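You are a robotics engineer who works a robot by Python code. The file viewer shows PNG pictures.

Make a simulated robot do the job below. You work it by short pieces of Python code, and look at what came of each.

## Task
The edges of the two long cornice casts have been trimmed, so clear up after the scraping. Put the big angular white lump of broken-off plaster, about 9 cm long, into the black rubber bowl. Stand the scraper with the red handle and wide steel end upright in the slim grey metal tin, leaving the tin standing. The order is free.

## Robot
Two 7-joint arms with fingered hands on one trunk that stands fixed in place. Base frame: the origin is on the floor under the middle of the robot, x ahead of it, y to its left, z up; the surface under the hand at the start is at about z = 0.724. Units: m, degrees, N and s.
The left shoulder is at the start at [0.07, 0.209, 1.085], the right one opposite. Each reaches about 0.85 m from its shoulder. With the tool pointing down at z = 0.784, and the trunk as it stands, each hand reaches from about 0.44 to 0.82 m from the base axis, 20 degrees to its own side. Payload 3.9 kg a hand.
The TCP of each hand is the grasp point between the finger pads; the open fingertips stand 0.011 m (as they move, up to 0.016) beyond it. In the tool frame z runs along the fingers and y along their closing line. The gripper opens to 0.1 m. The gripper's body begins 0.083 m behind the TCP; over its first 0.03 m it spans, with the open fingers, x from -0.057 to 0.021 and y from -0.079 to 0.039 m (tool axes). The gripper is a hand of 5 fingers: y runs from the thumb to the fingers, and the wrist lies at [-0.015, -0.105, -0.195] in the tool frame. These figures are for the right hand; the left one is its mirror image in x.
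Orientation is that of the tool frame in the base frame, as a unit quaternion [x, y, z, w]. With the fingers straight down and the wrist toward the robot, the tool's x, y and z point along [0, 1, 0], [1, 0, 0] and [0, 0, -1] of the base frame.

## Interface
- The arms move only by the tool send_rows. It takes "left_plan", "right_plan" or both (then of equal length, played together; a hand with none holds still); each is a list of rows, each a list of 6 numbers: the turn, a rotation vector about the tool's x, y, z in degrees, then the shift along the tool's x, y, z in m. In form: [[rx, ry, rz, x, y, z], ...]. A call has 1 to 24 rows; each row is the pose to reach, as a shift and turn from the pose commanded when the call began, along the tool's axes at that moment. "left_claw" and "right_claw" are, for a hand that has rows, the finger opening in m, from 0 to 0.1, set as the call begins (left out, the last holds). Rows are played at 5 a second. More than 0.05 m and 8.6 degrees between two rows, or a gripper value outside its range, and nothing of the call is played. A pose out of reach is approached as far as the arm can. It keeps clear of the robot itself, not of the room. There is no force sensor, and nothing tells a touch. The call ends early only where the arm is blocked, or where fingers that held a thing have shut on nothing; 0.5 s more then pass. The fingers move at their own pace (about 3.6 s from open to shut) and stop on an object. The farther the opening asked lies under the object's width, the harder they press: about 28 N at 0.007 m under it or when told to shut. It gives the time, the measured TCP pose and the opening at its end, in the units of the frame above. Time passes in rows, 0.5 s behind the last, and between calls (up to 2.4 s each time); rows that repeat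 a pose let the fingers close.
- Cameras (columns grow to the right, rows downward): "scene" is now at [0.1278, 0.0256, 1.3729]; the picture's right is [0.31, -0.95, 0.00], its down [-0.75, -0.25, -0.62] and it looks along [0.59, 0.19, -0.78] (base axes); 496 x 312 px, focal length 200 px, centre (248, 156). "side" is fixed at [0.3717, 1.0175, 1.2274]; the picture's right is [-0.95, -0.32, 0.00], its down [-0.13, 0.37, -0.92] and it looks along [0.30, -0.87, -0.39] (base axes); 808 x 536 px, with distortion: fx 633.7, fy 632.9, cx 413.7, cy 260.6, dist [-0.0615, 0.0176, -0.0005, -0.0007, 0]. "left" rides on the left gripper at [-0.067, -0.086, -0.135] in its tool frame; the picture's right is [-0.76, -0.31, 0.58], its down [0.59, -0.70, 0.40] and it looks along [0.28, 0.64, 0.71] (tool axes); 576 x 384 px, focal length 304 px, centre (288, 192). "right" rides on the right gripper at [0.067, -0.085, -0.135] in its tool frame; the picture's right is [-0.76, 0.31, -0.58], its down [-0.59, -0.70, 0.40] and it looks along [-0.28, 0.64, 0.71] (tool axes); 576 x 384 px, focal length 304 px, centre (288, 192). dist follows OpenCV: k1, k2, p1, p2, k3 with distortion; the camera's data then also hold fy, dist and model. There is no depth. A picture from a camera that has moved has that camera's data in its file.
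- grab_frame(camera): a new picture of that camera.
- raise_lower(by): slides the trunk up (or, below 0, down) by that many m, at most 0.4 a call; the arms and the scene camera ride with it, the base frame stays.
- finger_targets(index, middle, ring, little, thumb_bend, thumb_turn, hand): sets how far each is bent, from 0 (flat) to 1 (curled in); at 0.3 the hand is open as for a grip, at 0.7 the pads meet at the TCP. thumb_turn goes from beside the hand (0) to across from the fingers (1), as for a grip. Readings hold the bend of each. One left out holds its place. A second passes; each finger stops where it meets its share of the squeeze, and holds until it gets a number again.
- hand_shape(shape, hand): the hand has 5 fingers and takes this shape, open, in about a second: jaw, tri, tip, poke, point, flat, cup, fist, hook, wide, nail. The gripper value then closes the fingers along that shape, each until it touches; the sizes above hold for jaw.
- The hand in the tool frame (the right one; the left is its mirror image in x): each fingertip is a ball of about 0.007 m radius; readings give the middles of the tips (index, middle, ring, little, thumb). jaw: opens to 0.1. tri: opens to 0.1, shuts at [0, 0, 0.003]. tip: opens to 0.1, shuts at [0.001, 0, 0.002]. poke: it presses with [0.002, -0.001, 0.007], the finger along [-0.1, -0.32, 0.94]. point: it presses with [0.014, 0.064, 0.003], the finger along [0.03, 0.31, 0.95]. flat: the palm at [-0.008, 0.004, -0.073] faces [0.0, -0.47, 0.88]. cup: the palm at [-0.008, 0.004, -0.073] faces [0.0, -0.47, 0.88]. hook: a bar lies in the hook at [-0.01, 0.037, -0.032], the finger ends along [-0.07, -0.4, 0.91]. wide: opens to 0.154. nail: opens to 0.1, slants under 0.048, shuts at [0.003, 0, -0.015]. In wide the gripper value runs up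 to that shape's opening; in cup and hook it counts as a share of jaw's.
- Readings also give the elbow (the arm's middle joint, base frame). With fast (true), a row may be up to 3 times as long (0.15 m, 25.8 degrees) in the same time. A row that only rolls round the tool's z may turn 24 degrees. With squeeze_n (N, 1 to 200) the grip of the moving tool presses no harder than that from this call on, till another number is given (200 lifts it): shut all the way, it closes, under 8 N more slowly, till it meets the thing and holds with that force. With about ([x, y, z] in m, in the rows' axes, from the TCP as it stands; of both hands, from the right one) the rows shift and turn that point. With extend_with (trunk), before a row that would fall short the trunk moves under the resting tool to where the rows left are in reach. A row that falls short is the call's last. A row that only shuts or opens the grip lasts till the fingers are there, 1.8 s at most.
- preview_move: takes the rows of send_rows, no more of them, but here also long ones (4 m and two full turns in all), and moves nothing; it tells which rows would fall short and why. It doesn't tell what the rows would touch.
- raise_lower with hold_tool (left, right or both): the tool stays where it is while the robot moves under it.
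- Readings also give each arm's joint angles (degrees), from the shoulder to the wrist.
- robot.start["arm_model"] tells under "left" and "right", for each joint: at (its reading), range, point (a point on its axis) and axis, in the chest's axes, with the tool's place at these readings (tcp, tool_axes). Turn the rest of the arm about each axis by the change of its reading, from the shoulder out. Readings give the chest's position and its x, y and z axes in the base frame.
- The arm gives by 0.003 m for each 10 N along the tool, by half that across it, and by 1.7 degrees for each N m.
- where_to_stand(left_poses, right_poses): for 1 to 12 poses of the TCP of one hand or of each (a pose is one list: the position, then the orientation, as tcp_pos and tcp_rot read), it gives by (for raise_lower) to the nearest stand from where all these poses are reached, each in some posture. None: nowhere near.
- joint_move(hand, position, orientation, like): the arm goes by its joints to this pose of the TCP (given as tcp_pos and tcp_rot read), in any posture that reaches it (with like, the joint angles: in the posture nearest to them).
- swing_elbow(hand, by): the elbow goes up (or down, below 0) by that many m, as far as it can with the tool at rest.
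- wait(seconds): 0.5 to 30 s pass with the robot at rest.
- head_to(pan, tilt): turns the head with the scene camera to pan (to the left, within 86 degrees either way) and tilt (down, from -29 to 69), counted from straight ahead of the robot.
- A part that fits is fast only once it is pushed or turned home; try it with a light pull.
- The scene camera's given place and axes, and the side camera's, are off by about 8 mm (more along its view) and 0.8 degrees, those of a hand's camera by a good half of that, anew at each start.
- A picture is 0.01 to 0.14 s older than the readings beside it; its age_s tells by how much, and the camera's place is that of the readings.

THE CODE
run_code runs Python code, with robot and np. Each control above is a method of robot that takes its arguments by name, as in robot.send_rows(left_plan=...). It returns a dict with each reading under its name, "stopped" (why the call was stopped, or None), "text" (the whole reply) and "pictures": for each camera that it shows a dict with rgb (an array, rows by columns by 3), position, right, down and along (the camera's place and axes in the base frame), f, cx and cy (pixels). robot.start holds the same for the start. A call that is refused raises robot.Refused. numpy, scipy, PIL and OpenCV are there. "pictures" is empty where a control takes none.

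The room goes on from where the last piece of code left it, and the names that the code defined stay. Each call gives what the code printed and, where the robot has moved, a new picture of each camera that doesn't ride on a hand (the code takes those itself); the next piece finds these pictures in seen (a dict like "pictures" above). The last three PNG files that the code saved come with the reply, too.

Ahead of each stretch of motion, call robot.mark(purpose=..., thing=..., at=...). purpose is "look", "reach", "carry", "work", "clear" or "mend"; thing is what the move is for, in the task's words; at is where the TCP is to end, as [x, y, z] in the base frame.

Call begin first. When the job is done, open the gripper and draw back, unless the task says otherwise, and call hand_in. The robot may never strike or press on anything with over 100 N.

Request:
begin()

```text
The code runs in /workdir/runs/start0.
t: 0.0
left_tcp_pos: [0.4682, 0.3627, 1.0017]
left_tcp_rot: [0.574, 0.819, -0.001, -0.001]
left_gripper_width: 0.1001
left_shape: jaw
left_bend: [0.3, 0.3, 0.3, 0.3, 0.3, 0.98]
left_fingertips: [[-0.0058, 0.0556, 0.0], [0.0109, 0.0566, 0.0046], [0.0278, 0.0581, -0.0007], [0.0432, 0.0544, -0.0207], [0.0004, -0.0577, 0.003]]
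left_joint angles: [169.6, -17.5, -33.0, 125.6, 66.6, -31.6, -43.7]
left_elbow: [0.1453, 0.1355, 1.3542]
right_tcp_pos: [0.5052, 0.0001, 1.0518]
right_tcp_rot: [0.576, 0.818, 0.001, 0.001]
right_gripper_width: 0.1
right_shape: jaw
right_bend: [0.3, 0.3, 0.3, 0.3, 0.3, 0.98]
right_fingertips: [[0.0059, 0.0548, 0.0], [-0.0102, 0.0566, 0.0042], [-0.0278, 0.0564, -0.0004], [-0.0432, 0.0531, -0.0208], [-0.0005, -0.0577, 0.0036]]
right_joint angles: [149.2, 28.3, 53.9, 110.2, 92.4, 58.4, -142.5]
right_elbow: [0.219, -0.3223, 1.3056]
trunk travel left (down, up): [-0.726, 0.114]
chest position: [0.0001, -0.0012, 1.085]
chest axes: [[1.0, 0.0, 0.0], [0.0, 1.0, 0.0], [0.0, 0.0, 1.0]]
head pan, tilt: [18.2, 51.7]
at 0 s; pictures: scene, side
```

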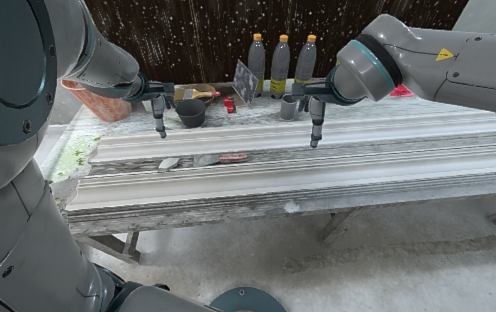

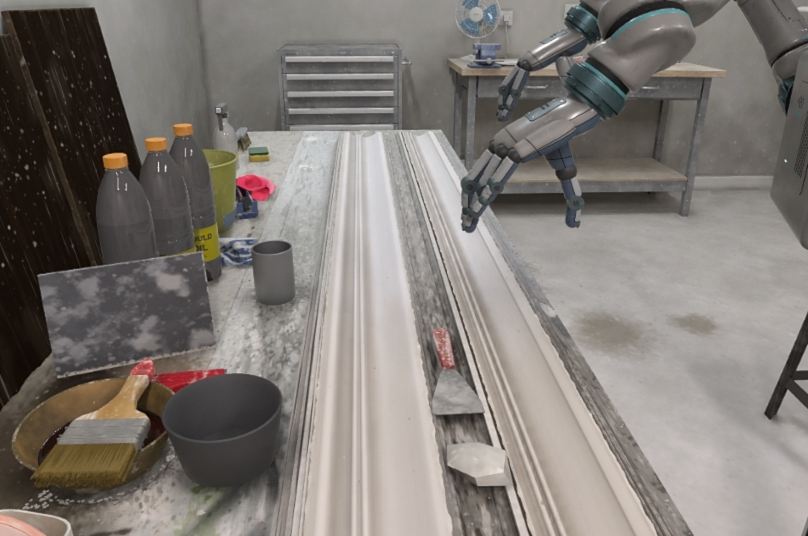

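```python
from PIL import Image
import cv2, json
print(robot.start.keys())
for k,v in robot.start.items():
    if k not in('pictures','text'): print(k,v)
P={}
for c in ['scene','side','left','right']:
    r=robot.grab_frame(camera=c)
    p=r['pictures'][c]; P[c]=p
    print(c,{k:v for k,v in p.items() if k!='rgb'})
def save(p,name,box=None,s=2):
    a=p['rgb'] if isinstance(p,dict) else p
    if box: a=a[box[1]:box[3],box[0]:box[2]]
    Image.fromarray(a).resize((int(a.shape[1]*s),int(a.shape[0]*s)),Image.BICUBIC).save(name)
save(P['scene'],'scene.png',s=3);save(P['left'],'left.png');save(P['right'],'right.png')
```

```text
dict_keys(['stopped', 'text', 't', 'left_tcp_pos', 'left_tcp_rot', 'left_gripper_width', 'left_shape', 'left_bend', 'left_fingertips', 'left_joint angles', 'left_elbow', 'right_tcp_pos', 'right_tcp_rot', 'right_gripper_width', 'right_shape', 'right_bend', 'right_fingertips', 'right_joint angles', 'right_elbow', 'trunk travel left (down, up)', 'chest position', 'chest axes', 'head pan, tilt', 'pictures', 'arm_model'])
stopped None
t 0.0
left_tcp_pos [0.4682, 0.3627, 1.0017]
left_tcp_rot [0.574, 0.819, -0.001, -0.001]
left_gripper_width 0.1001
left_shape jaw
left_bend [0.3, 0.3, 0.3, 0.3, 0.3, 0.98]
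left_fingertips [[-0.0058, 0.0556, 0.0], [0.0109, 0.0566, 0.0046], [0.0278, 0.0581, -0.0007], [0.0432, 0.0544, -0.0207], [0.0004, -0.0577, 0.003]]
left_joint angles [169.6, -17.5, -33.0, 125.6, 66.6, -31.6, -43.7]
left_elbow [0.1453, 0.1355, 1.3542]
right_tcp_pos [0.5052, 0.0001, 1.0518]
right_tcp_rot [0.576, 0.818, 0.001, 0.001]
right_gripper_width 0.1
right_shape jaw
right_bend [0.3, 0.3, 0.3, 0.3, 0.3, 0.98]
right_fingertips [[0.0059, 0.0548, 0.0], [-0.0102, 0.0566, 0.0042], [-0.0278, 0.0564, -0.0004], [-0.0432, 0.0531, -0.0208], [-0.0005, -0.0577, 0.0036]]
right_joint angles [149.2, 28.3, 53.9, 110.2, 92.4, 58.4, -142.5]
right_elbow [0.219, -0.3223, 1.3056]
trunk travel left (down, up) [-0.726, 0.114]
chest position [0.0001, -0.0012, 1.085]
chest axes [[1.0, 0.0, 0.0], [0.0, 1.0, 0.0], [0.0, 0.0, 1.0]]
head pan, tilt [18.2, 51.7]
arm_model {'left': {'at': [169.6, -17.54, -32.99, 125.64, 66.57, -31.63, -43.74], 'range': [[-66.0, 170.0], [-23.0, 147.0], [-147.0, 147.0], [2.0, 144.0], [-164.0, 164.0], [-164.0, 164.0], [-172.0, 172.0]], 'point': [[0.07, 0.1395, 0.0], [0.07, 0.2087, 0.0], [0.0849, 0.1827, 0.0811], [0.145, 0.1373, 0.2705], [0.2279, 0.2034, 0.2353], [0.364, 0.3403, 0.1119], [0.3952, 0.3516, 0.068]], 'axis': [[0.0, -1.0, 0.0], [-0.9836, 0.0, 0.1806], [-0.1722, 0.3014, -0.9378], [-0.49, 0.7997, 0.347], [-0.5942, -0.5976, 0.5384], [0.3784, -0.5285, 0.7599], [-0.5667, -0.2045, 0.7981]], 'slides': [False, False, False, False, False, False, False], 'tcp': [0.4682, 0.362, -0.0829], 'tool_axes': [[-0.3395, 0.9406, 0.0], [0.9406, 0.3395, 0.0008], [0.0008, 0.0002, -1.0]]}, 'right': {'at': [149.23, 28.28, 53.94, 110.24, 92.43, 58.38, -142.51], 'range': [[-66.0, 170.0], [-23.0, 147.0], [-147.0, 147.0], [2.0, 144.0], [-164.0, 164.0], [-164.0, 164.0], [-172.0, 172.0]], 'point':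 [[0.07, -0.1395, 0.0], [0.07, -0.2087, 0.0], [0.1089, -0.2497, 0.0654], [0.2206, -0.3241, 0.2189], [0.2945, -0.2403, 0.2148], [0.4097, -0.0498, 0.1608], [0.4409, -0.0385, 0.117]], 'axis': [[0.0, -1.0, 0.0], [0.8592, 0.0, -0.5116], [0.4505, -0.4738, 0.7567], [-0.5519, 0.5184, 0.6532], [0.5025, 0.8318, -0.2357], [-0.3447, 0.6065, -0.7164], [0.5672, 0.2047, -0.7977]], 'slides': [False, False, False, False, False, False, False], 'tcp': [0.5038, 0.0002, -0.034], 'tool_axes': [[-0.3388, 0.9409, 0.0005], [0.9409, 0.3388, 0.0015], [0.0013, 0.001, -1.0]]}}
scene {'position': array([0.1278, 0.0256, 1.3729]), 'right': array([ 0.3126, -0.9499,  0.    ]), 'down': array([-0.7454, -0.2453, -0.6199]), 'along': array([ 0.5888,  0.1937, -0.7847]), 'f': 200.2, 'cx': 248.0, 'cy': 156.0, 'age_s': 0.042}
side {'position': array([0.3717, 1.0175, 1.2274]), 'right': array([-0.9459, -0.3244,  0.    ]), 'down': array([-0.1262,  0.3679, -0.9213]), 'along': array([ 0.2989, -0.8714, -0.389 ]), 'f': 633.7, 'cx': 413.7, 'cy': 260.6, 'fy': 632.9, 'dist': array([-0.0615,  0.0176, -0.0005, -0.0007,  0.    ]), 'model': 'radial', 'age_s': 0.09}
left {'position': array([0.4097, 0.2703, 1.137 ]), 'right': array([-0.0311, -0.8167, -0.5762]), 'down': array([-0.8608,  0.3149, -0.3998]), 'along': array([ 0.508 ,  0.4836, -0.7128]), 'f': 304.1, 'cx': 288.0, 'cy': 192.0, 'age_s': 0.044}
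right {'position': array([0.4009, 0.0327, 1.1855]), 'right': array([ 0.5437, -0.6099,  0.5765]), 'down': array([-0.4634, -0.7909, -0.3996]), 'along': array([ 0.6997, -0.0499, -0.7127]), 'f': 304.1, 'cx': 288.0, 'cy': 192.0, 'age_s': 0.025}
at 0 s; pictures: scene.png, left.png, right.png
```

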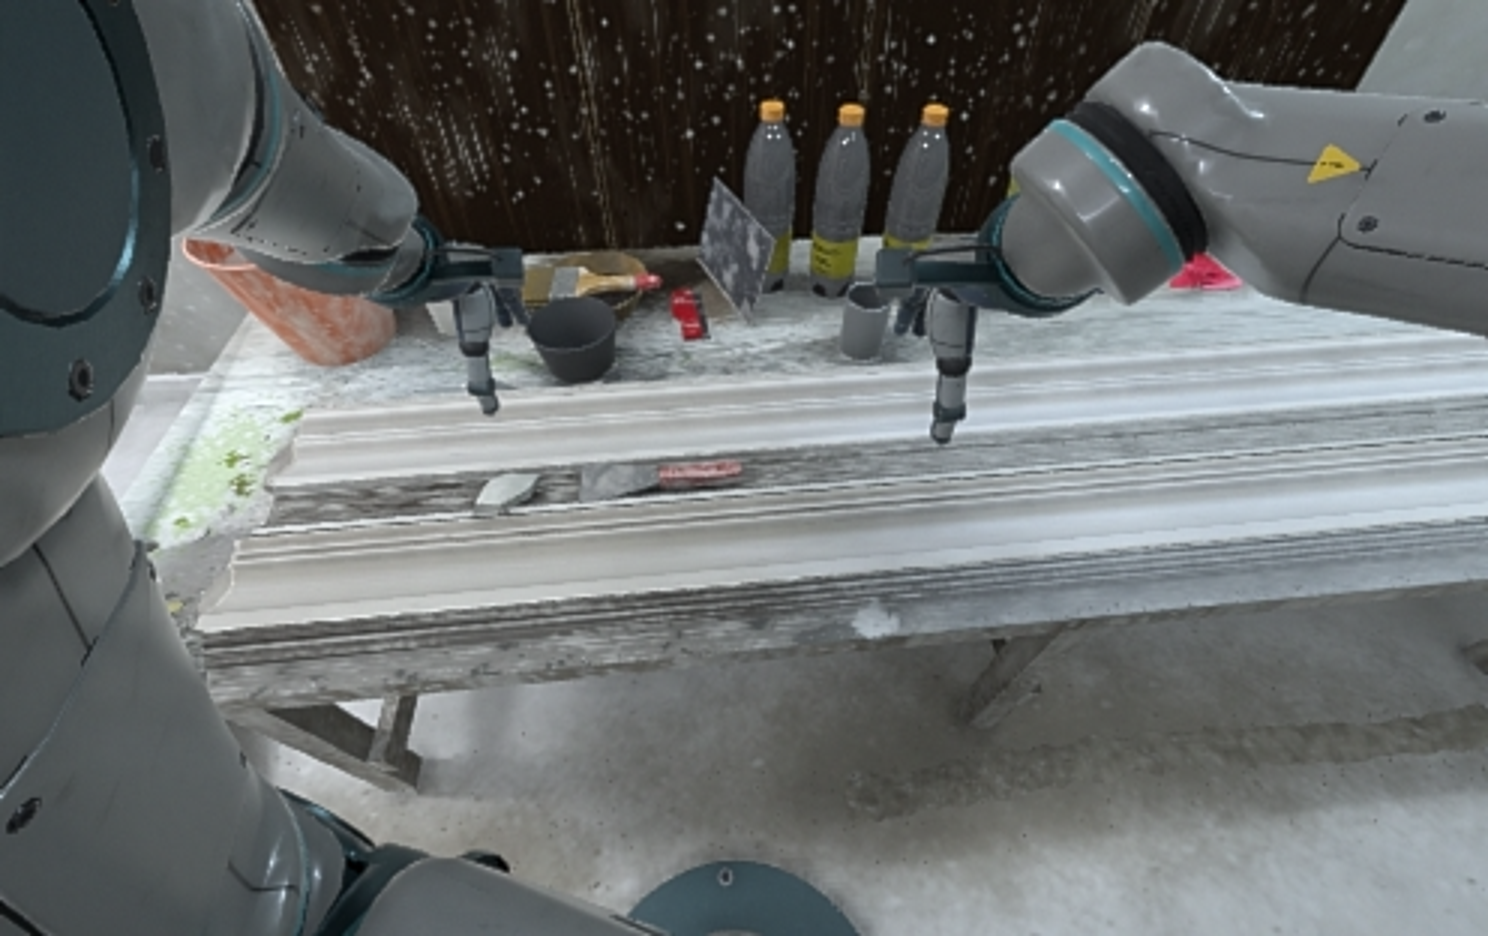

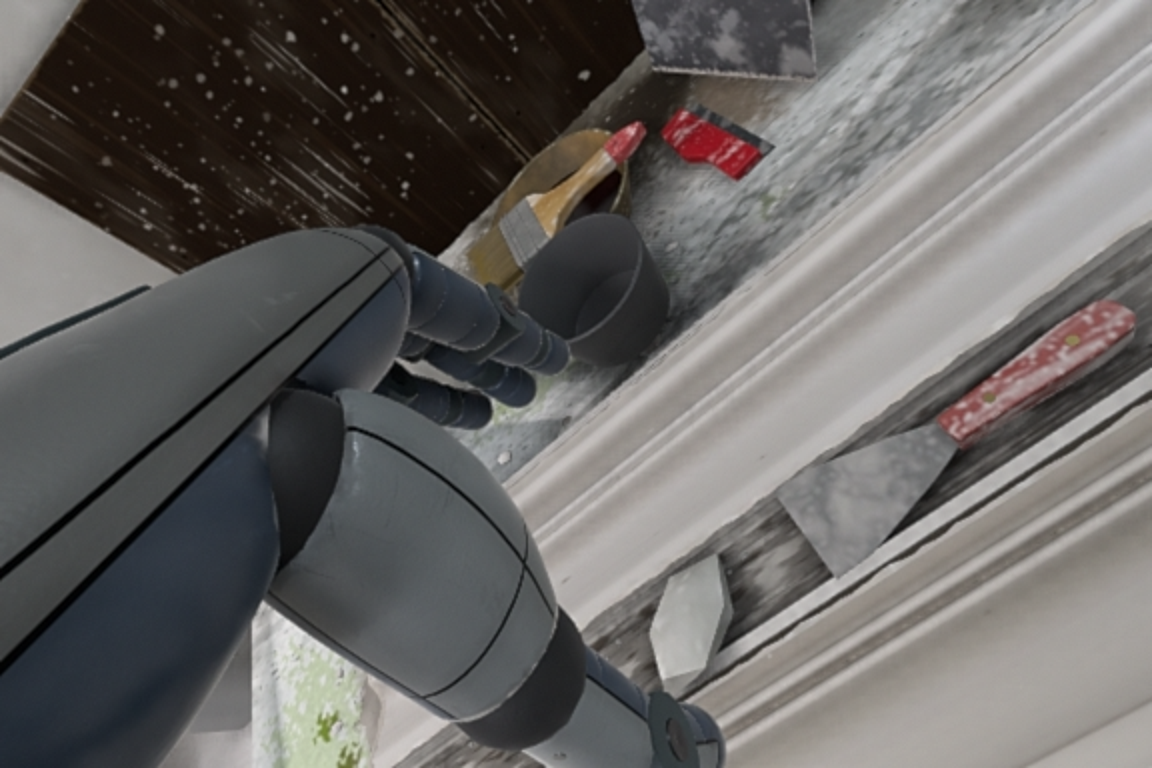

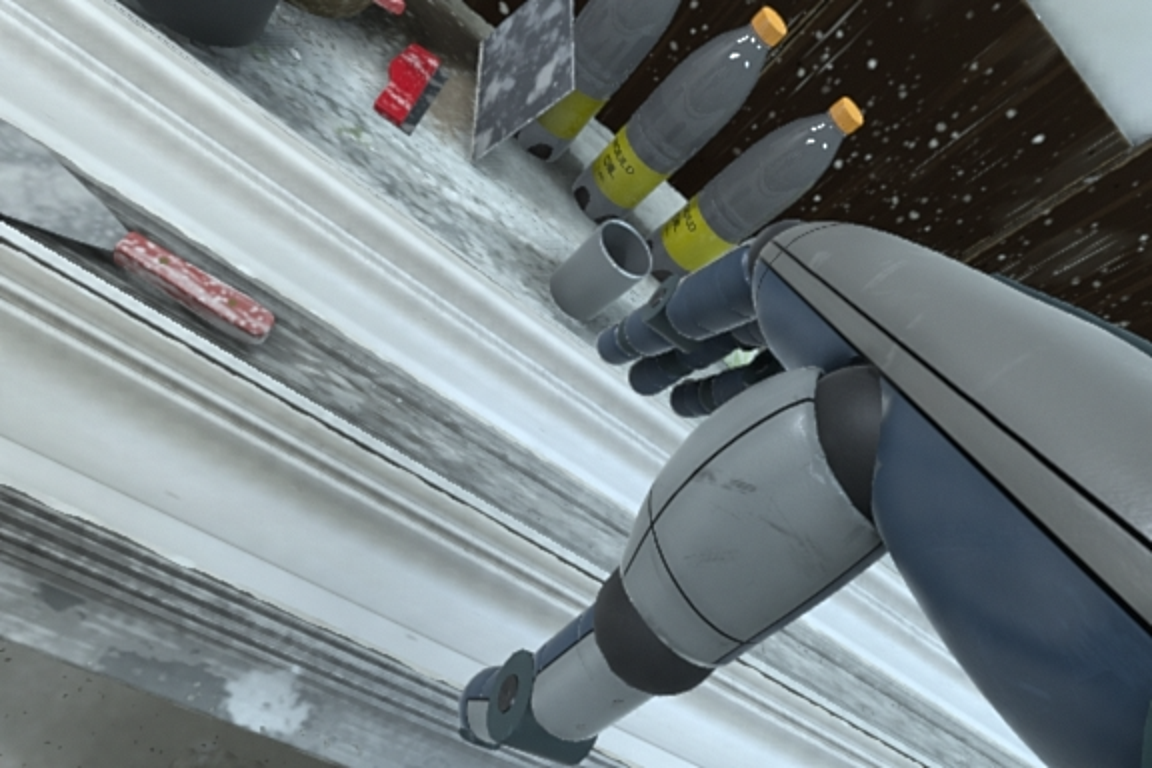

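```python
from PIL import ImageDraw
def crop(p,name,box,s=6,grid=10,pts=None,gam=1.0):
    a=p['rgb'][box[1]:box[3],box[0]:box[2]]
    if gam!=1: a=(255*(a/255.)**gam).astype(np.uint8)
    im=Image.fromarray(a).resize((a.shape[1]*s,a.shape[0]*s),Image.BICUBIC)
    d=ImageDraw.Draw(im)
    for x in range((box[0]//grid+1)*grid,box[2],grid):
        X=(x-box[0]+.5)*s; d.line([X,0,X,8],fill=(0,255,0)); d.text((X+2,8),str(x),fill=(0,255,0))
        for y in range((box[1]//grid+1)*grid,box[3],grid):
            Y=(y-box[1]+.5)*s; d.ellipse([X-1,Y-1,X+1,Y+1],fill=(0,200,255))
    for y in range((box[1]//grid+1)*grid,box[3],grid):
        Y=(y-box[1]+.5)*s; d.line([0,Y,8,Y],fill=(0,255,0)); d.text((10,Y-4),str(y),fill=(0,255,0))
    if pts is not None:
        for u,v in pts:
            X=(u-box[0]+.5)*s;Y=(v-box[1]+.5)*s; d.ellipse([X-2,Y-2,X+2,Y+2],fill=(255,0,255))
    im.save(name)
crop(P['side'],'a.png',(390,310,550,510),6)
crop(P['left'],'b.png',(310,130,576,360),5)
crop(P['right'],'c.png',(0,40,160,190),6)
```

```text
at 0 s; pictures: a.png, b.png, c.png
```

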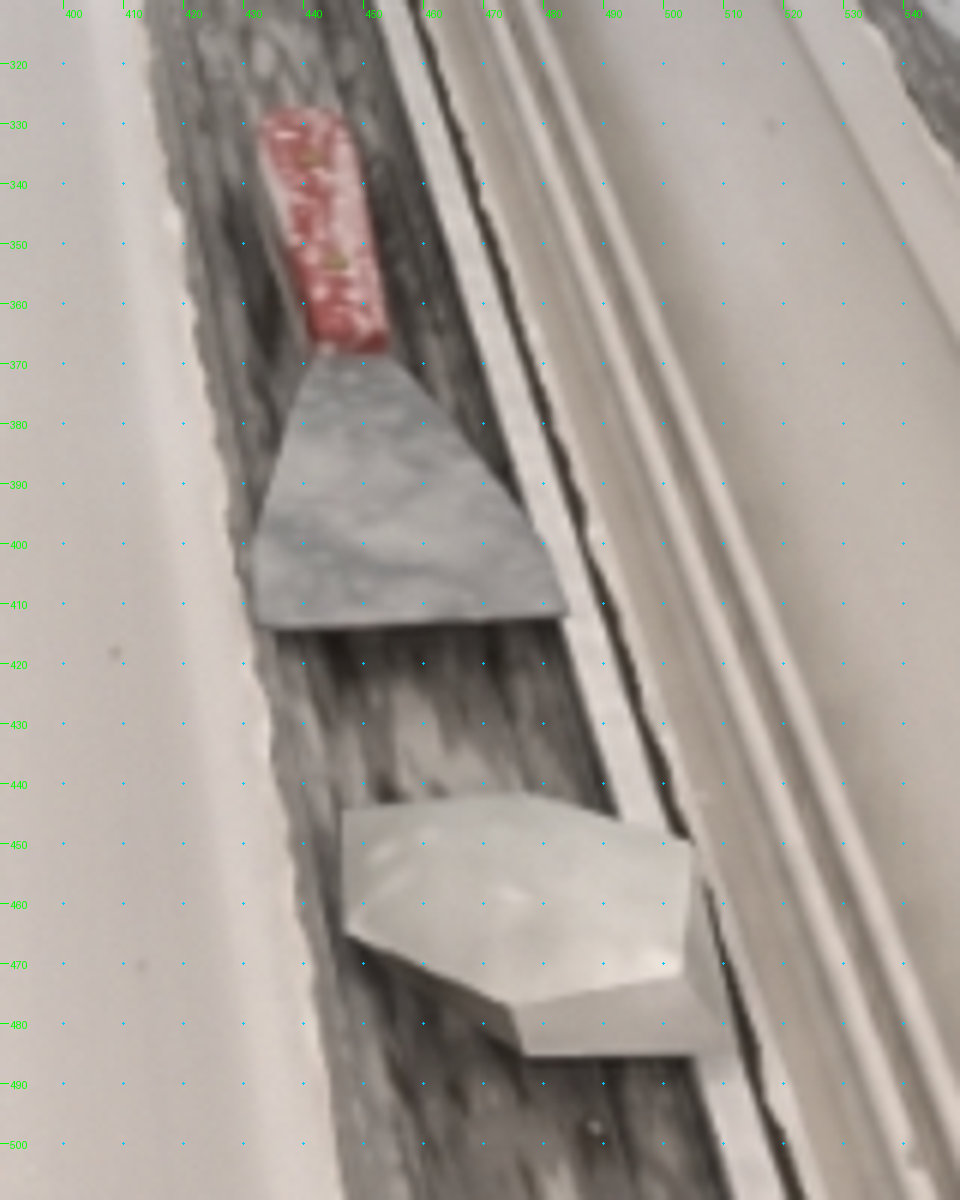

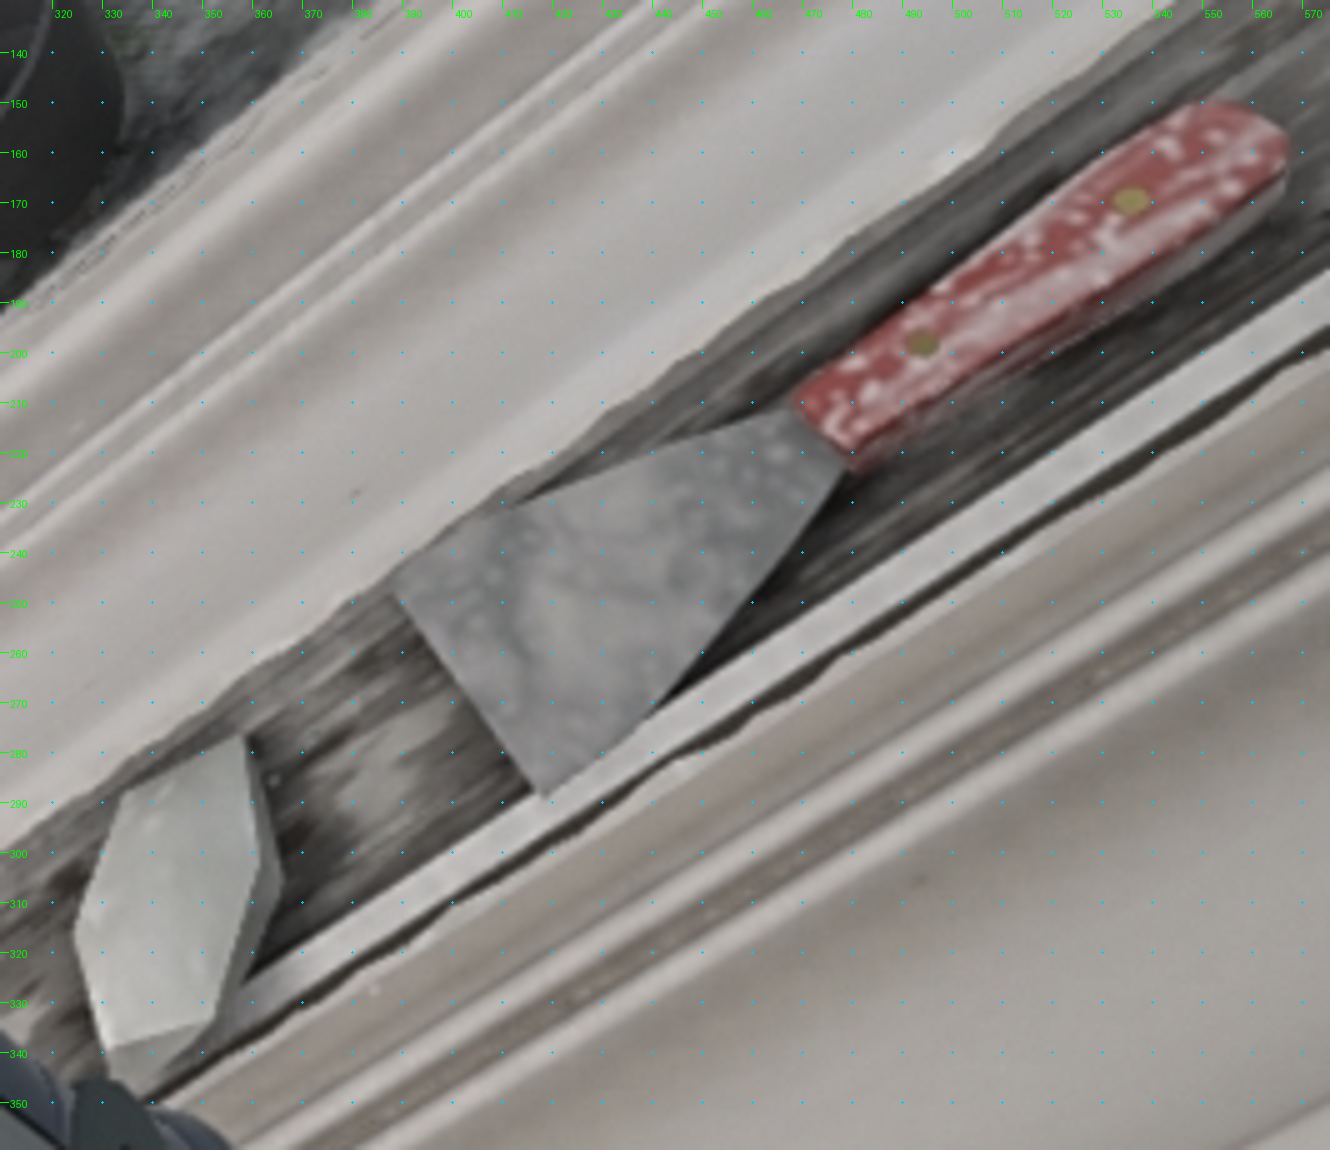

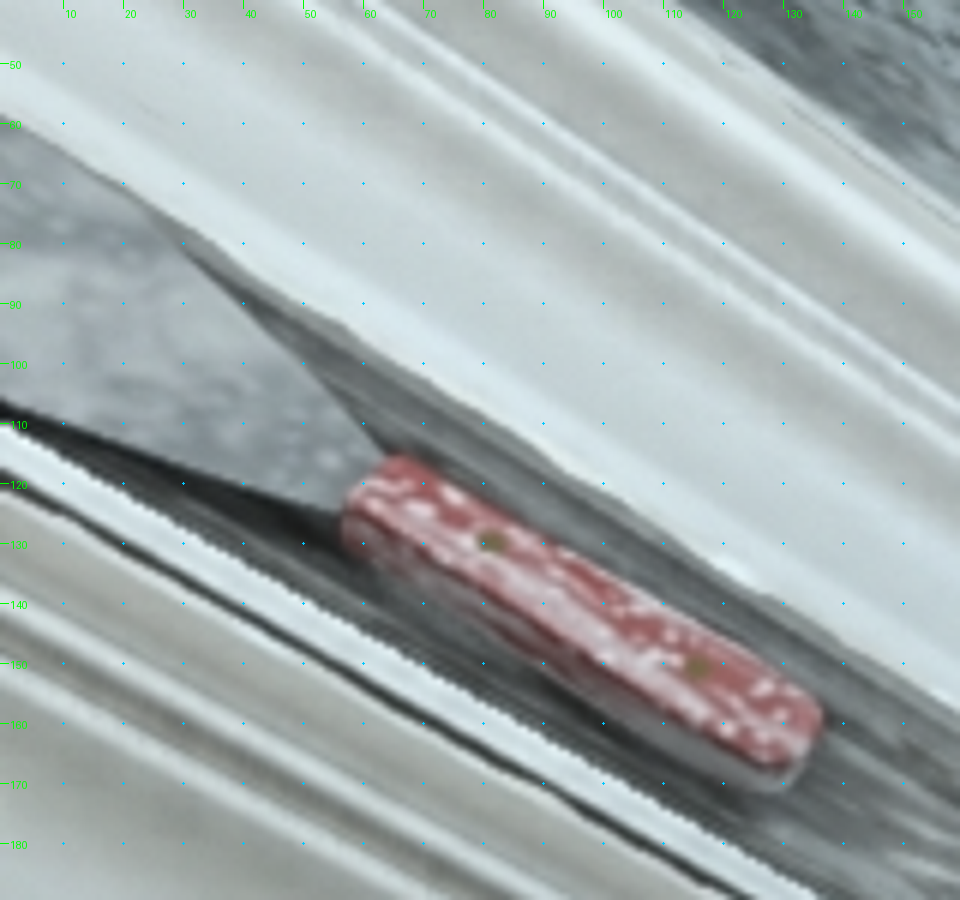

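```python
crop(P['side'],'a.png',(140,225,320,500),5,gam=.8)
crop(P['left'],'b.png',(240,20,420,200),6,gam=.7)
crop(P['right'],'c.png',(170,0,440,180),5)
```

```text
at 0 s; pictures: a.png, b.png, c.png
```

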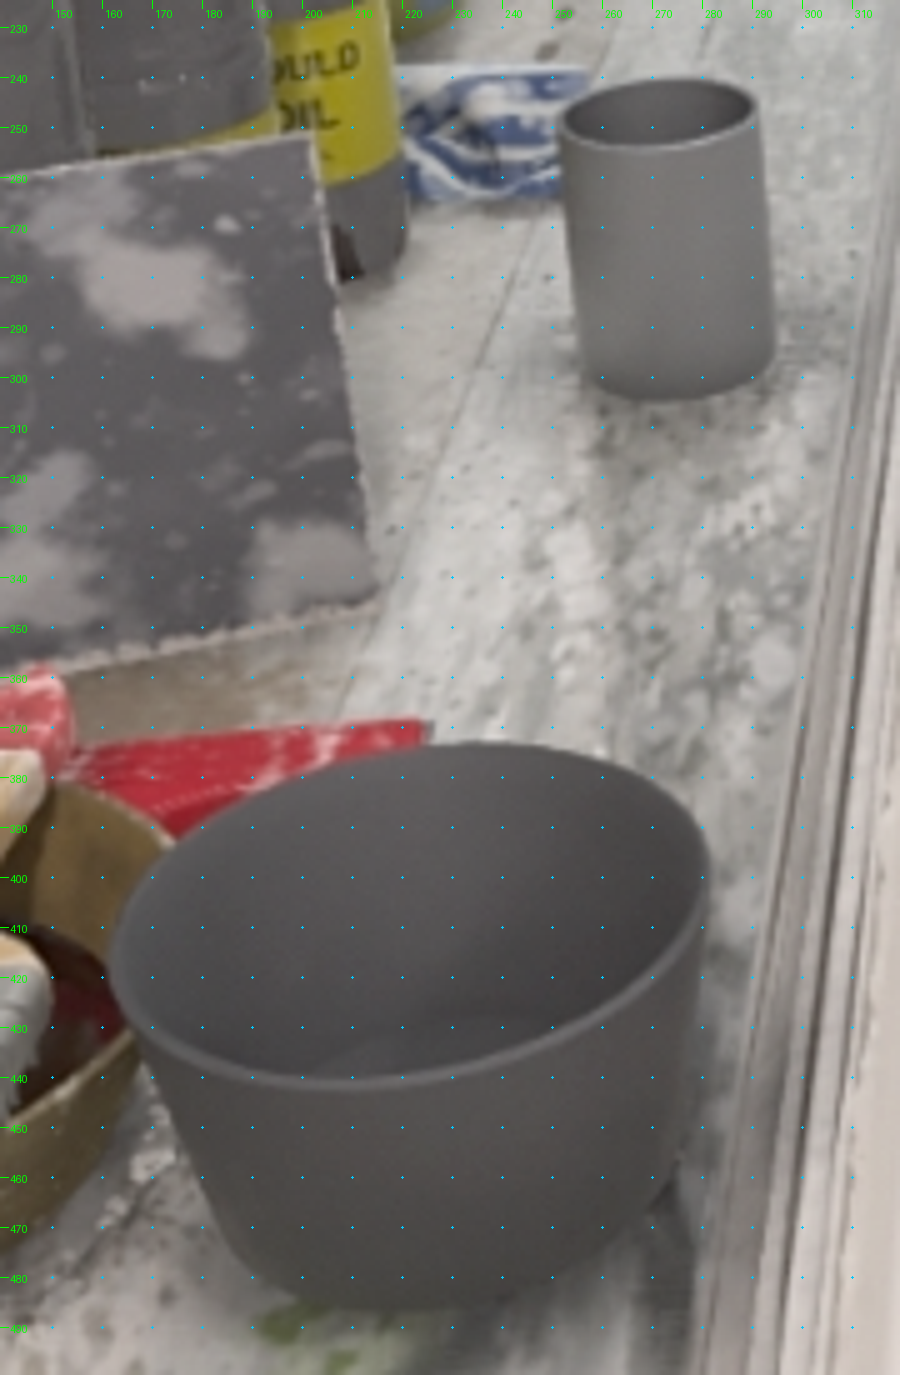

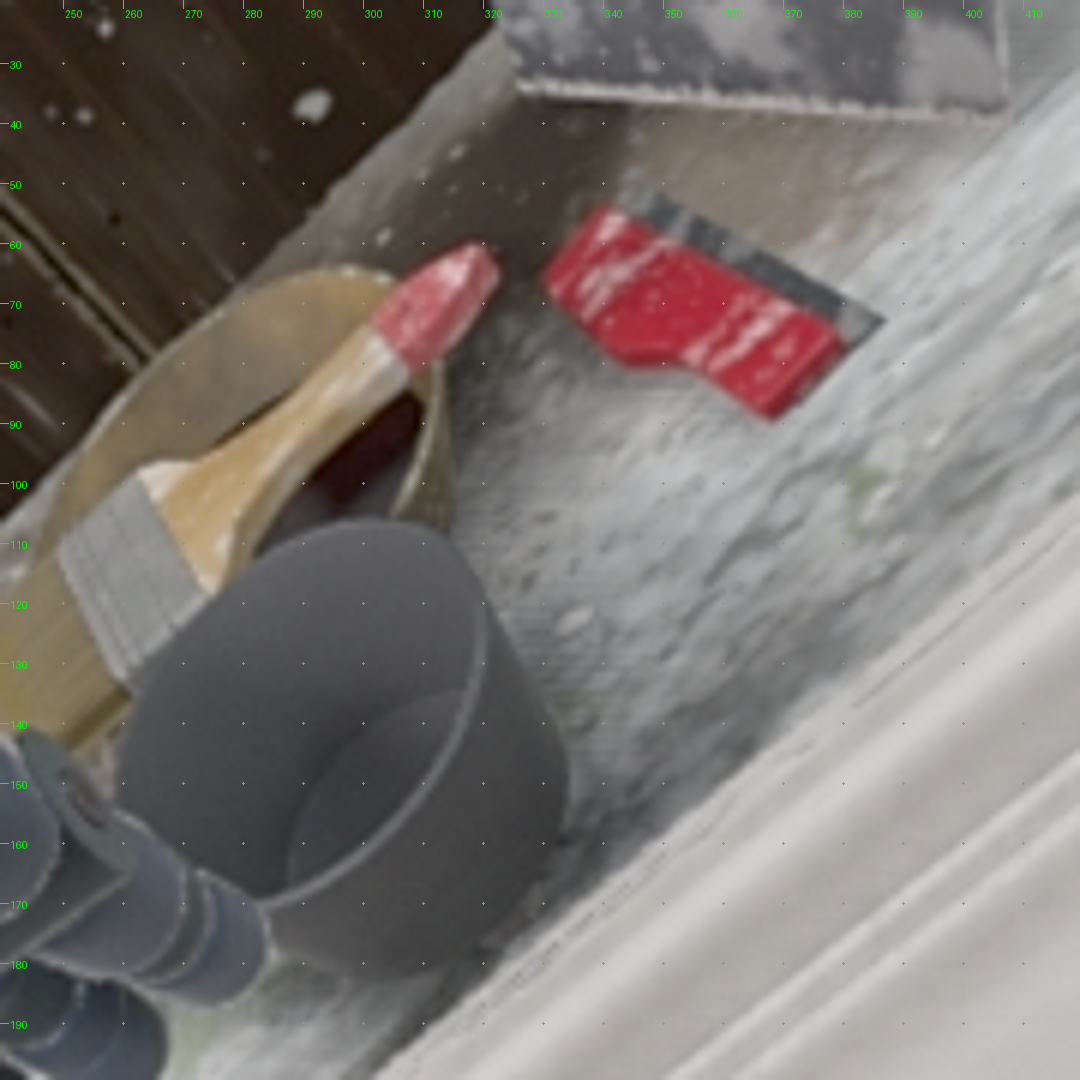

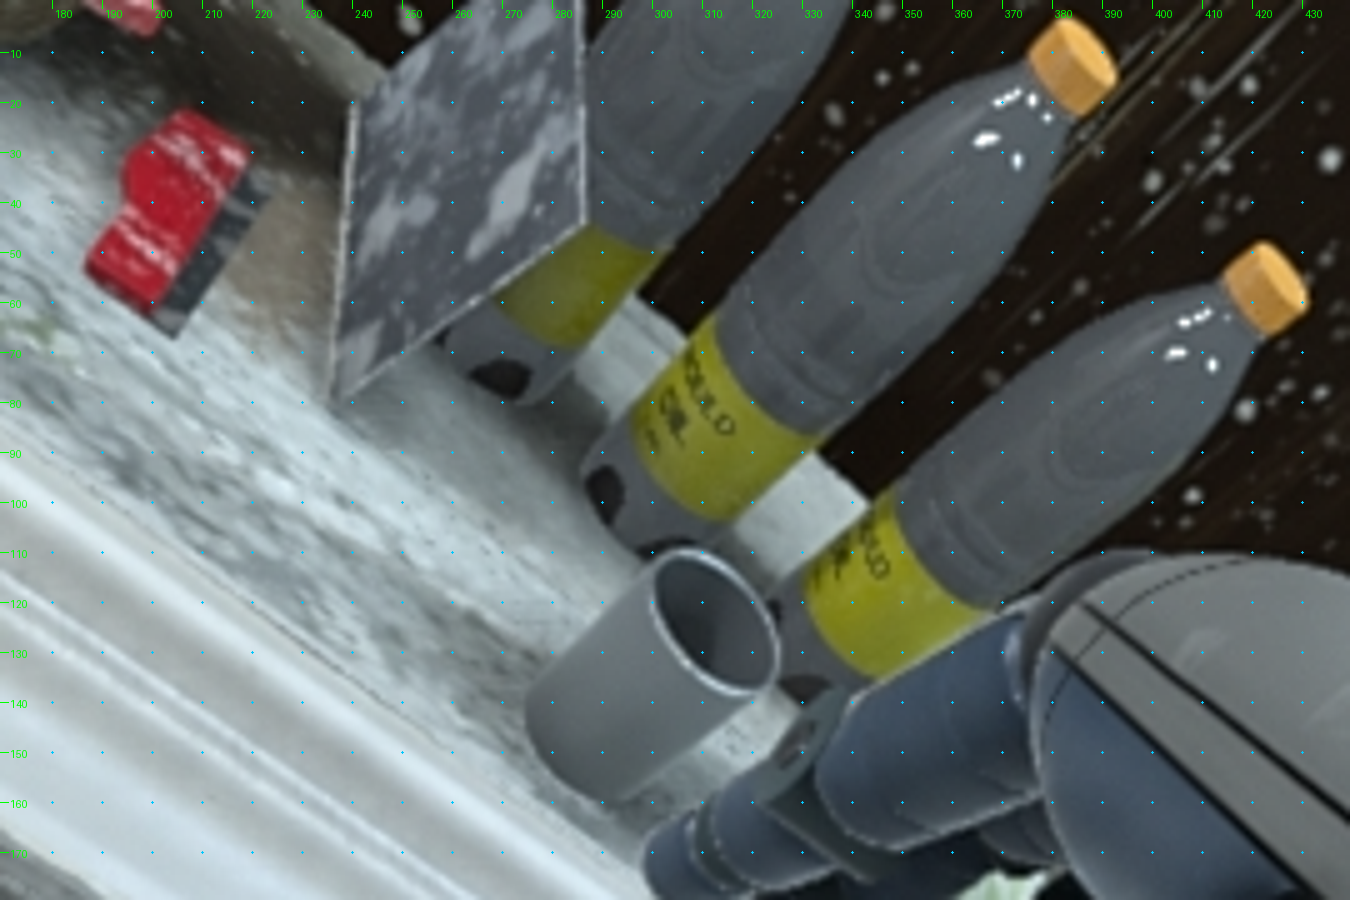

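```python
crop(P['scene'],'a.png',(145,25,335,180),7,gam=.9)
crop(P['side'],'b.png',(20,100,320,400),4,grid=20)
crop(P['side'],'c.png',(440,20,640,250),5,grid=10)
```

```text
at 0 s; pictures: a.png, b.png, c.png
```

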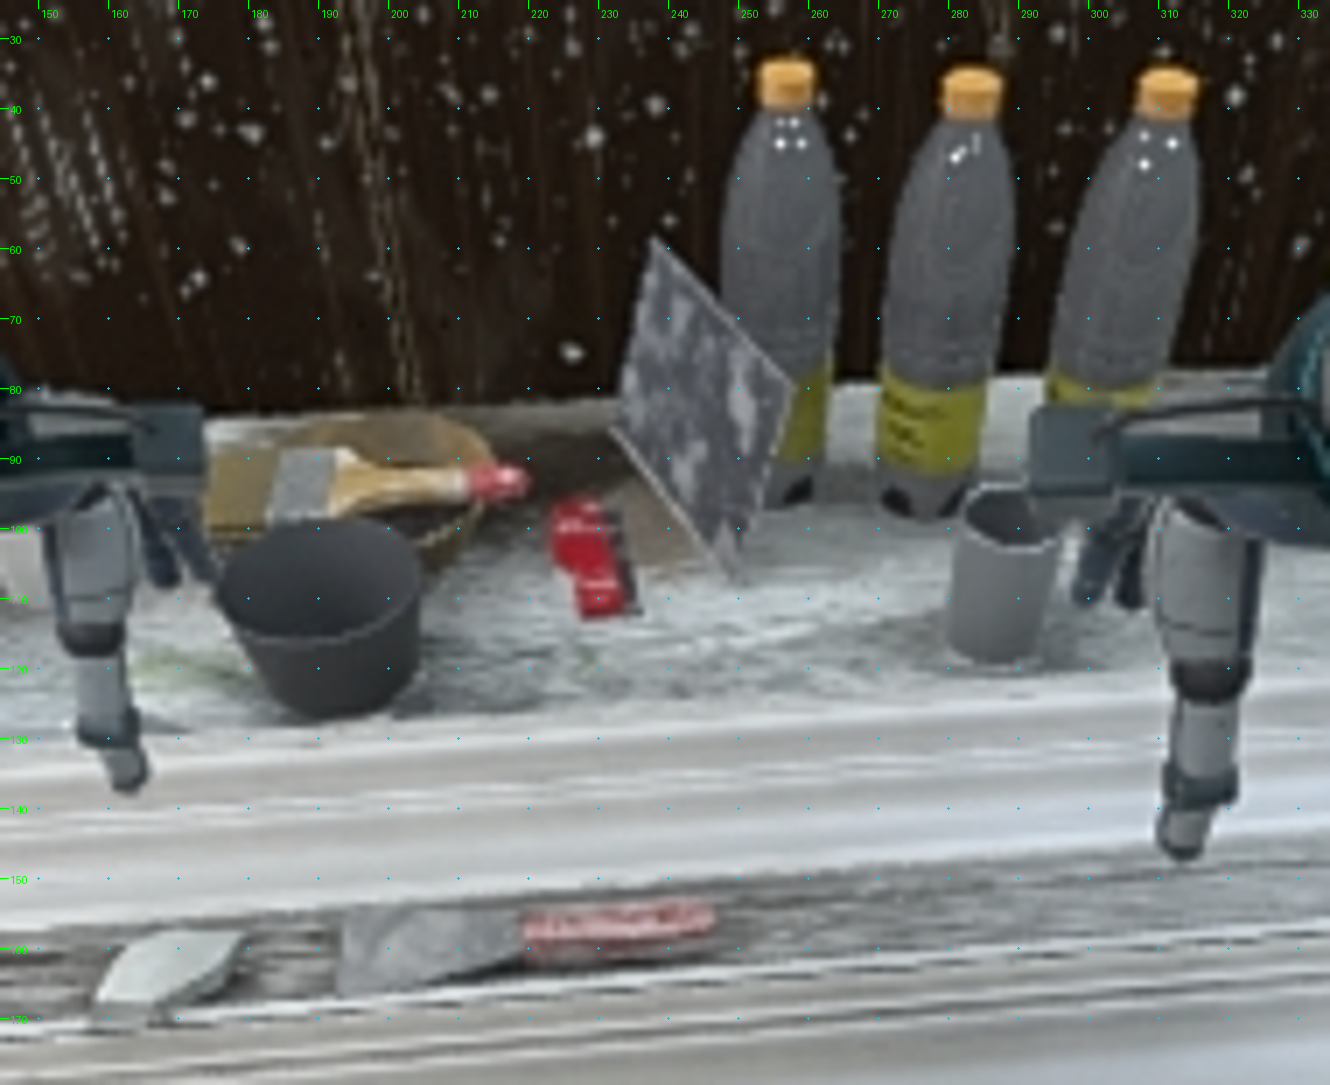

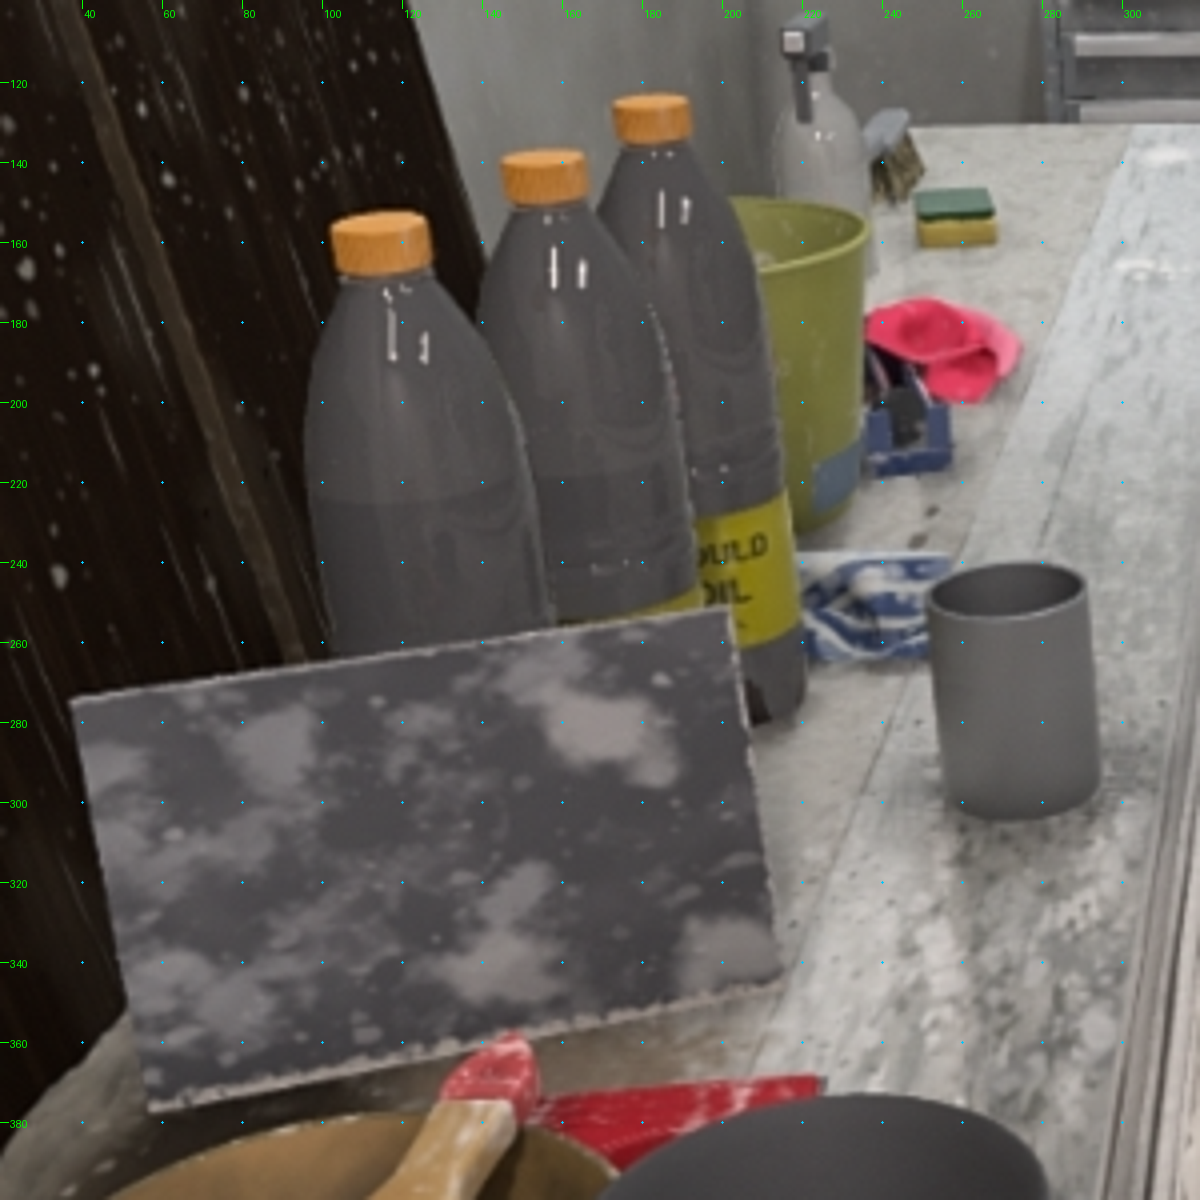

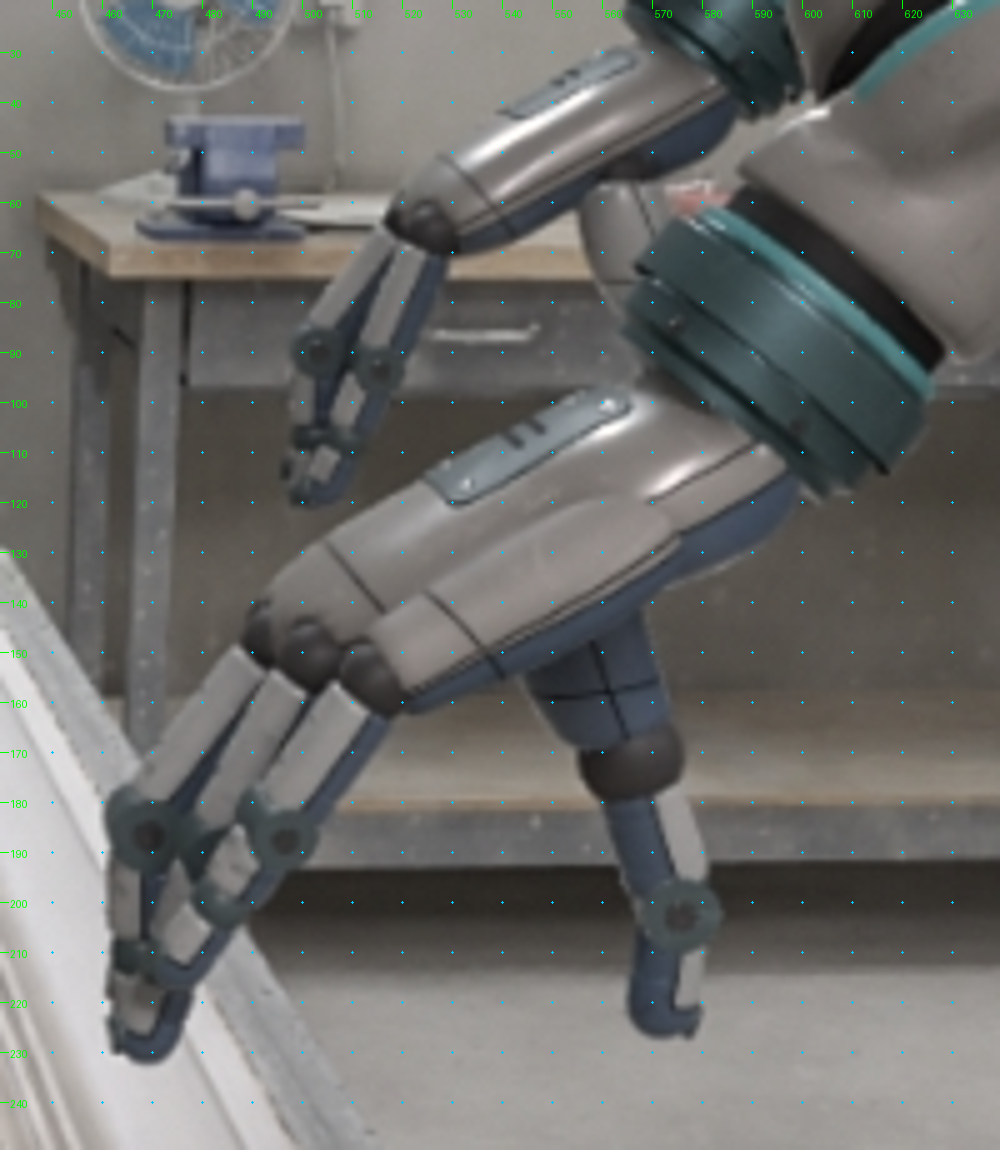

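```python
from scipy.spatial.transform import Rotation as Rot, Slerp
from scipy.optimize import least_squares
np.set_printoptions(precision=4,suppress=True,linewidth=160)
def camRT(p,d=None):
    Rm=np.array([p['right'],p['down'],p['along']]).T
    U,_,Vt=np.linalg.svd(Rm); Rm=U@Vt
    t=np.array(p['position'],float)
    if d is not None:
        t=t+Rm@d[3:]; Rm=Rm@Rot.from_rotvec(d[:3]).as_matrix()
    return Rm,t
def proj(p,X,d=None):
    Rm,t=camRT(p,d); c=(np.atleast_2d(X)-t)@Rm
    x=c[:,0]/c[:,2]; y=c[:,1]/c[:,2]
    if 'dist' in p:
        k1,k2,p1,p2,k3=p['dist']; r2=x*x+y*y; f=1+k1*r2+k2*r2**2+k3*r2**3
        x,y=x*f+2*p1*x*y+p2*(r2+2*x*x), y*f+p1*(r2+2*y*y)+2*p2*x*y
    return np.c_[p['f']*x+p['cx']-.5,p.get('fy',p['f'])*y+p['cy']-.5]
def ray(p,uv,d=None):
    Rm,t=camRT(p,d)
    K=np.array([[p['f'],0,p['cx']-.5],[0,p.get('fy',p['f']),p['cy']-.5],[0,0,1]])
    n=cv2.undistortPoints(np.array([[uv]],float),K,np.array(p.get('dist',np.zeros(5))))[0,0]
    v=Rm@np.r_[n,1]; return t,v/np.linalg.norm(v)
def onz(p,uv,z,d=None):
    t,v=ray(p,uv,d); return t+v*(z-t[2])/v[2]
def tri(rs):
    A=np.zeros((3,3));b=np.zeros(3)
    for t,v in rs:
        M=np.eye(3)-np.outer(v,v);A+=M;b+=M@t
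    return np.linalg.solve(A,b)
obs={
'riv1':dict(side=(445.5,353),left=(494,198.3),right=(81.2,129.7)),
'riv2':dict(side=(441.3,335.8),left=(535.6,169.6),right=(115.7,150.6)),
'bn':dict(side=(484,411.5),left=(418,289),scene=(192.7,166.8)),
'bf':dict(side=(432.3,414),left=(387.5,247)),
'A':dict(side=(503,471.5),left=(331.5,339),scene=(158.5,167)),
'B':dict(side=(504.7,450),left=(352,333.3),scene=(166.5,168)),
'C':dict(side=(475,477),left=(324.5,315)),
'D':dict(side=(447,465),left=(334,288.5)),
'E':dict(side=(446.8,444.5),left=(358,276.5),scene=(179,157.7)),
'F':dict(side=(477,441.7),left=(361.5,302)),
'pbn':dict(side=(214.5,346.5),left=(407.5,39.5),right=(235.8,80.5),scene=(249.7,107.5)),
'ptn':dict(side=(201.8,251.3),right=(286.5,44.5),scene=(258,79.5)),
'pbf':dict(side=(56.7,377.3),left=(326,34.5),scene=(231.7,85.5)),
'ptf':dict(side=(37,274.3),scene=(238,58.5)),
'cap1':dict(side=(114.7,160.3),scene=(256.8,36.5)),
'cap2':dict(side=(155.5,143.7),scene=(283.3,37.6),right=(384,12.8)),
'cap3':dict(side=(182.5,129),scene=(311.2,37.7),right=(422.5,57.3)),
'tin':dict(side=(271.3,247),right=(312.6,123.8),scene=(288.7,98.5)),
'red':dict(side=(226,368.7),left=(387,72.8),right=(204.5,67.3),scene=(236,112)),
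}
S=robot.start
def pose(r,h): return np.array(r[h+'_tcp_pos']),Rot.from_quat(r[h+'_tcp_rot'])
def tips(r,h):
    p,R=pose(r,h); return p+R.apply(r[h+'_fingertips'])
known=[(tips(S,'left')[4],'side',(571.5,220.5)),(tips(S,'left')[4],'scene',(162.8,135)),(tips(S,'right')[4],'scene',(313.3,144)),
 (tips(S,'left')[0],'left',(275,177.3)),(tips(S,'right')[0],'right',(307.5,172.5))]
for X,c,uv in known: print(c,proj(P[c],X),uv)
cams=['scene','side','left','right']; names=list(obs)
X0=np.array([tri([ray(P[c],uv) for c,uv in obs[n].items()]) for n in names])
def res(x):
    Dd={c:x[6*i:6*i+6] for i,c in enumerate(cams)}; X=x[24:].reshape(-1,3); r=[]
    for n,Xn in zip(names,X):
        for c,uv in obs[n].items(): r+=list((proj(P[c],Xn,Dd[c])[0]-uv)/.6)
    for Xk,c,uv in known: r+=list((proj(P[c],Xk,Dd[c])[0]-uv)/1.3)
    for c in cams:
        k=1 if c in('scene','side') else .55
        r+=list(Dd[c][:3]/np.radians(.6*k))+list(Dd[c][3:]/(np.array([.005,.005,.009])*k))
    return np.array(r)
sol=least_squares(res,np.r_[np.zeros(24),X0.ravel()],loss='soft_l1',x_scale=.01)
D={c:sol.x[6*i:6*i+6] for i,c in enumerate(cams)}
W=dict(zip(names,sol.x[24:].reshape(-1,3)))
for c in cams: print(c,np.degrees(D[c][:3]),D[c][3:])
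for n,x0 in zip(names,X0): print(n,W[n],x0,[np.round(proj(P[c],W[n],D[c])[0]-uv,1).tolist() for c,uv in obs[n].items()])
```

```text
side [[576.9391 220.9424]] (571.5, 220.5)
scene [[166.2442 132.8255]] (162.8, 135)
scene [[313.6318 142.4558]] (313.3, 144)
left [[269.7686 177.3566]] (275, 177.3)
right [[305.3277 174.7863]] (307.5, 172.5)
scene [0.5264 0.2944 0.2479] [ 0.0015 -0.0004  0.0076]
side [ 0.1737  0.2951 -0.1299] [ 0.0018  0.0028 -0.002 ]
left [ 0.0608 -0.2738 -0.0699] [-0.0028 -0.0003  0.008 ]
right [-0.1522 -0.279  -0.1057] [-0.0007  0.0012 -0.0027]
riv1 [0.5764 0.256  0.7497] [0.5801 0.2526 0.7475] [[-0.0, -0.0], [0.0, 0.1], [0.1, -0.0]]
riv2 [0.5964 0.2098 0.7498] [0.6002 0.2061 0.7477] [[-0.1, -0.1], [-0.0, 0.0], [-0.0, 0.1]]
bn [0.4945 0.3625 0.7403] [0.4927 0.3621 0.7367] [[0.2, 0.0], [-0.1, -0.3], [-0.1, 0.3]]
bf [0.5544 0.388  0.7397] [0.5573 0.3837 0.7338] [[0.8, 0.3], [-0.1, -1.2]]
A [0.4479 0.4776 0.7521] [0.445  0.4784 0.7493] [[-0.1, -0.0], [-0.1, 0.0], [0.1, 0.2]]
B [0.4522 0.4467 0.756 ] [0.4494 0.4466 0.7521] [[0.2, 0.1], [0.1, -0.3], [-0.4, -0.2]]
C [0.4768 0.4883 0.7455] [0.4787 0.4851 0.7416] [[-0.7, -0.1], [0.1, 1.2]]
D [0.5119 0.4729 0.7397] [0.514  0.4698 0.7352] [[-0.0, -0.0], [0.0, 0.1]]
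E [0.5225 0.4362 0.7375] [0.5199 0.4373 0.7338] [[0.0, 0.0], [-0.1, 0.1], [0.5, -0.2]]
F [0.4875 0.4323 0.7477] [0.4893 0.4285 0.7431] [[-0.0, -0.0], [0.0, 0.0]]
pbn [0.9576 0.2812 0.7007] [0.9618 0.2804 0.697 ] [[-0.2, -0.3], [0.1, 0.2], [-0.1, 0.3], [-0.6, -0.0]]
ptn [0.9842 0.2467 0.8504] [0.9881 0.2503 0.8489] [[-0.1, -0.1], [0.0, -0.0], [-0.0, 0.4]]
pbf [1.1249 0.4422 0.7023] [1.1257 0.4439 0.6979] [[0.1, 0.1], [-0.0, -0.1], [0.1, -0.3]]
ptf [1.1561 0.4082 0.8523] [1.1514 0.4161 0.8509] [[0.0, 0.1], [0.0, -0.2]]
cap1 [1.0886 0.2884 0.9995] [1.0865 0.296  0.9974] [[0.0, 0.1], [0.0, -0.3]]
cap2 [1.1099 0.1713 0.999 ] [1.1135 0.1747 0.9979] [[-0.0, 0.0], [-0.1, 0.2], [0.1, -0.0]]
cap3 [1.1467 0.052  0.9991] [1.1513 0.055  0.9978] [[-0.0, 0.0], [-0.1, 0.2], [0.1, -0.0]]
tin [0.9581 0.0839 0.8005] [0.9625 0.087  0.7974] [[-0.1, -0.1], [-0.3, 0.0], [0.5, -0.2]]
red [0.9003 0.3332 0.7012] [0.9031 0.3337 0.6981] [[-0.0, 0.0], [0.0, -0.0], [-0.1, -0.1], [0.2, 0.1]]
at 0 s; pictures: none, as the robot has not moved
```

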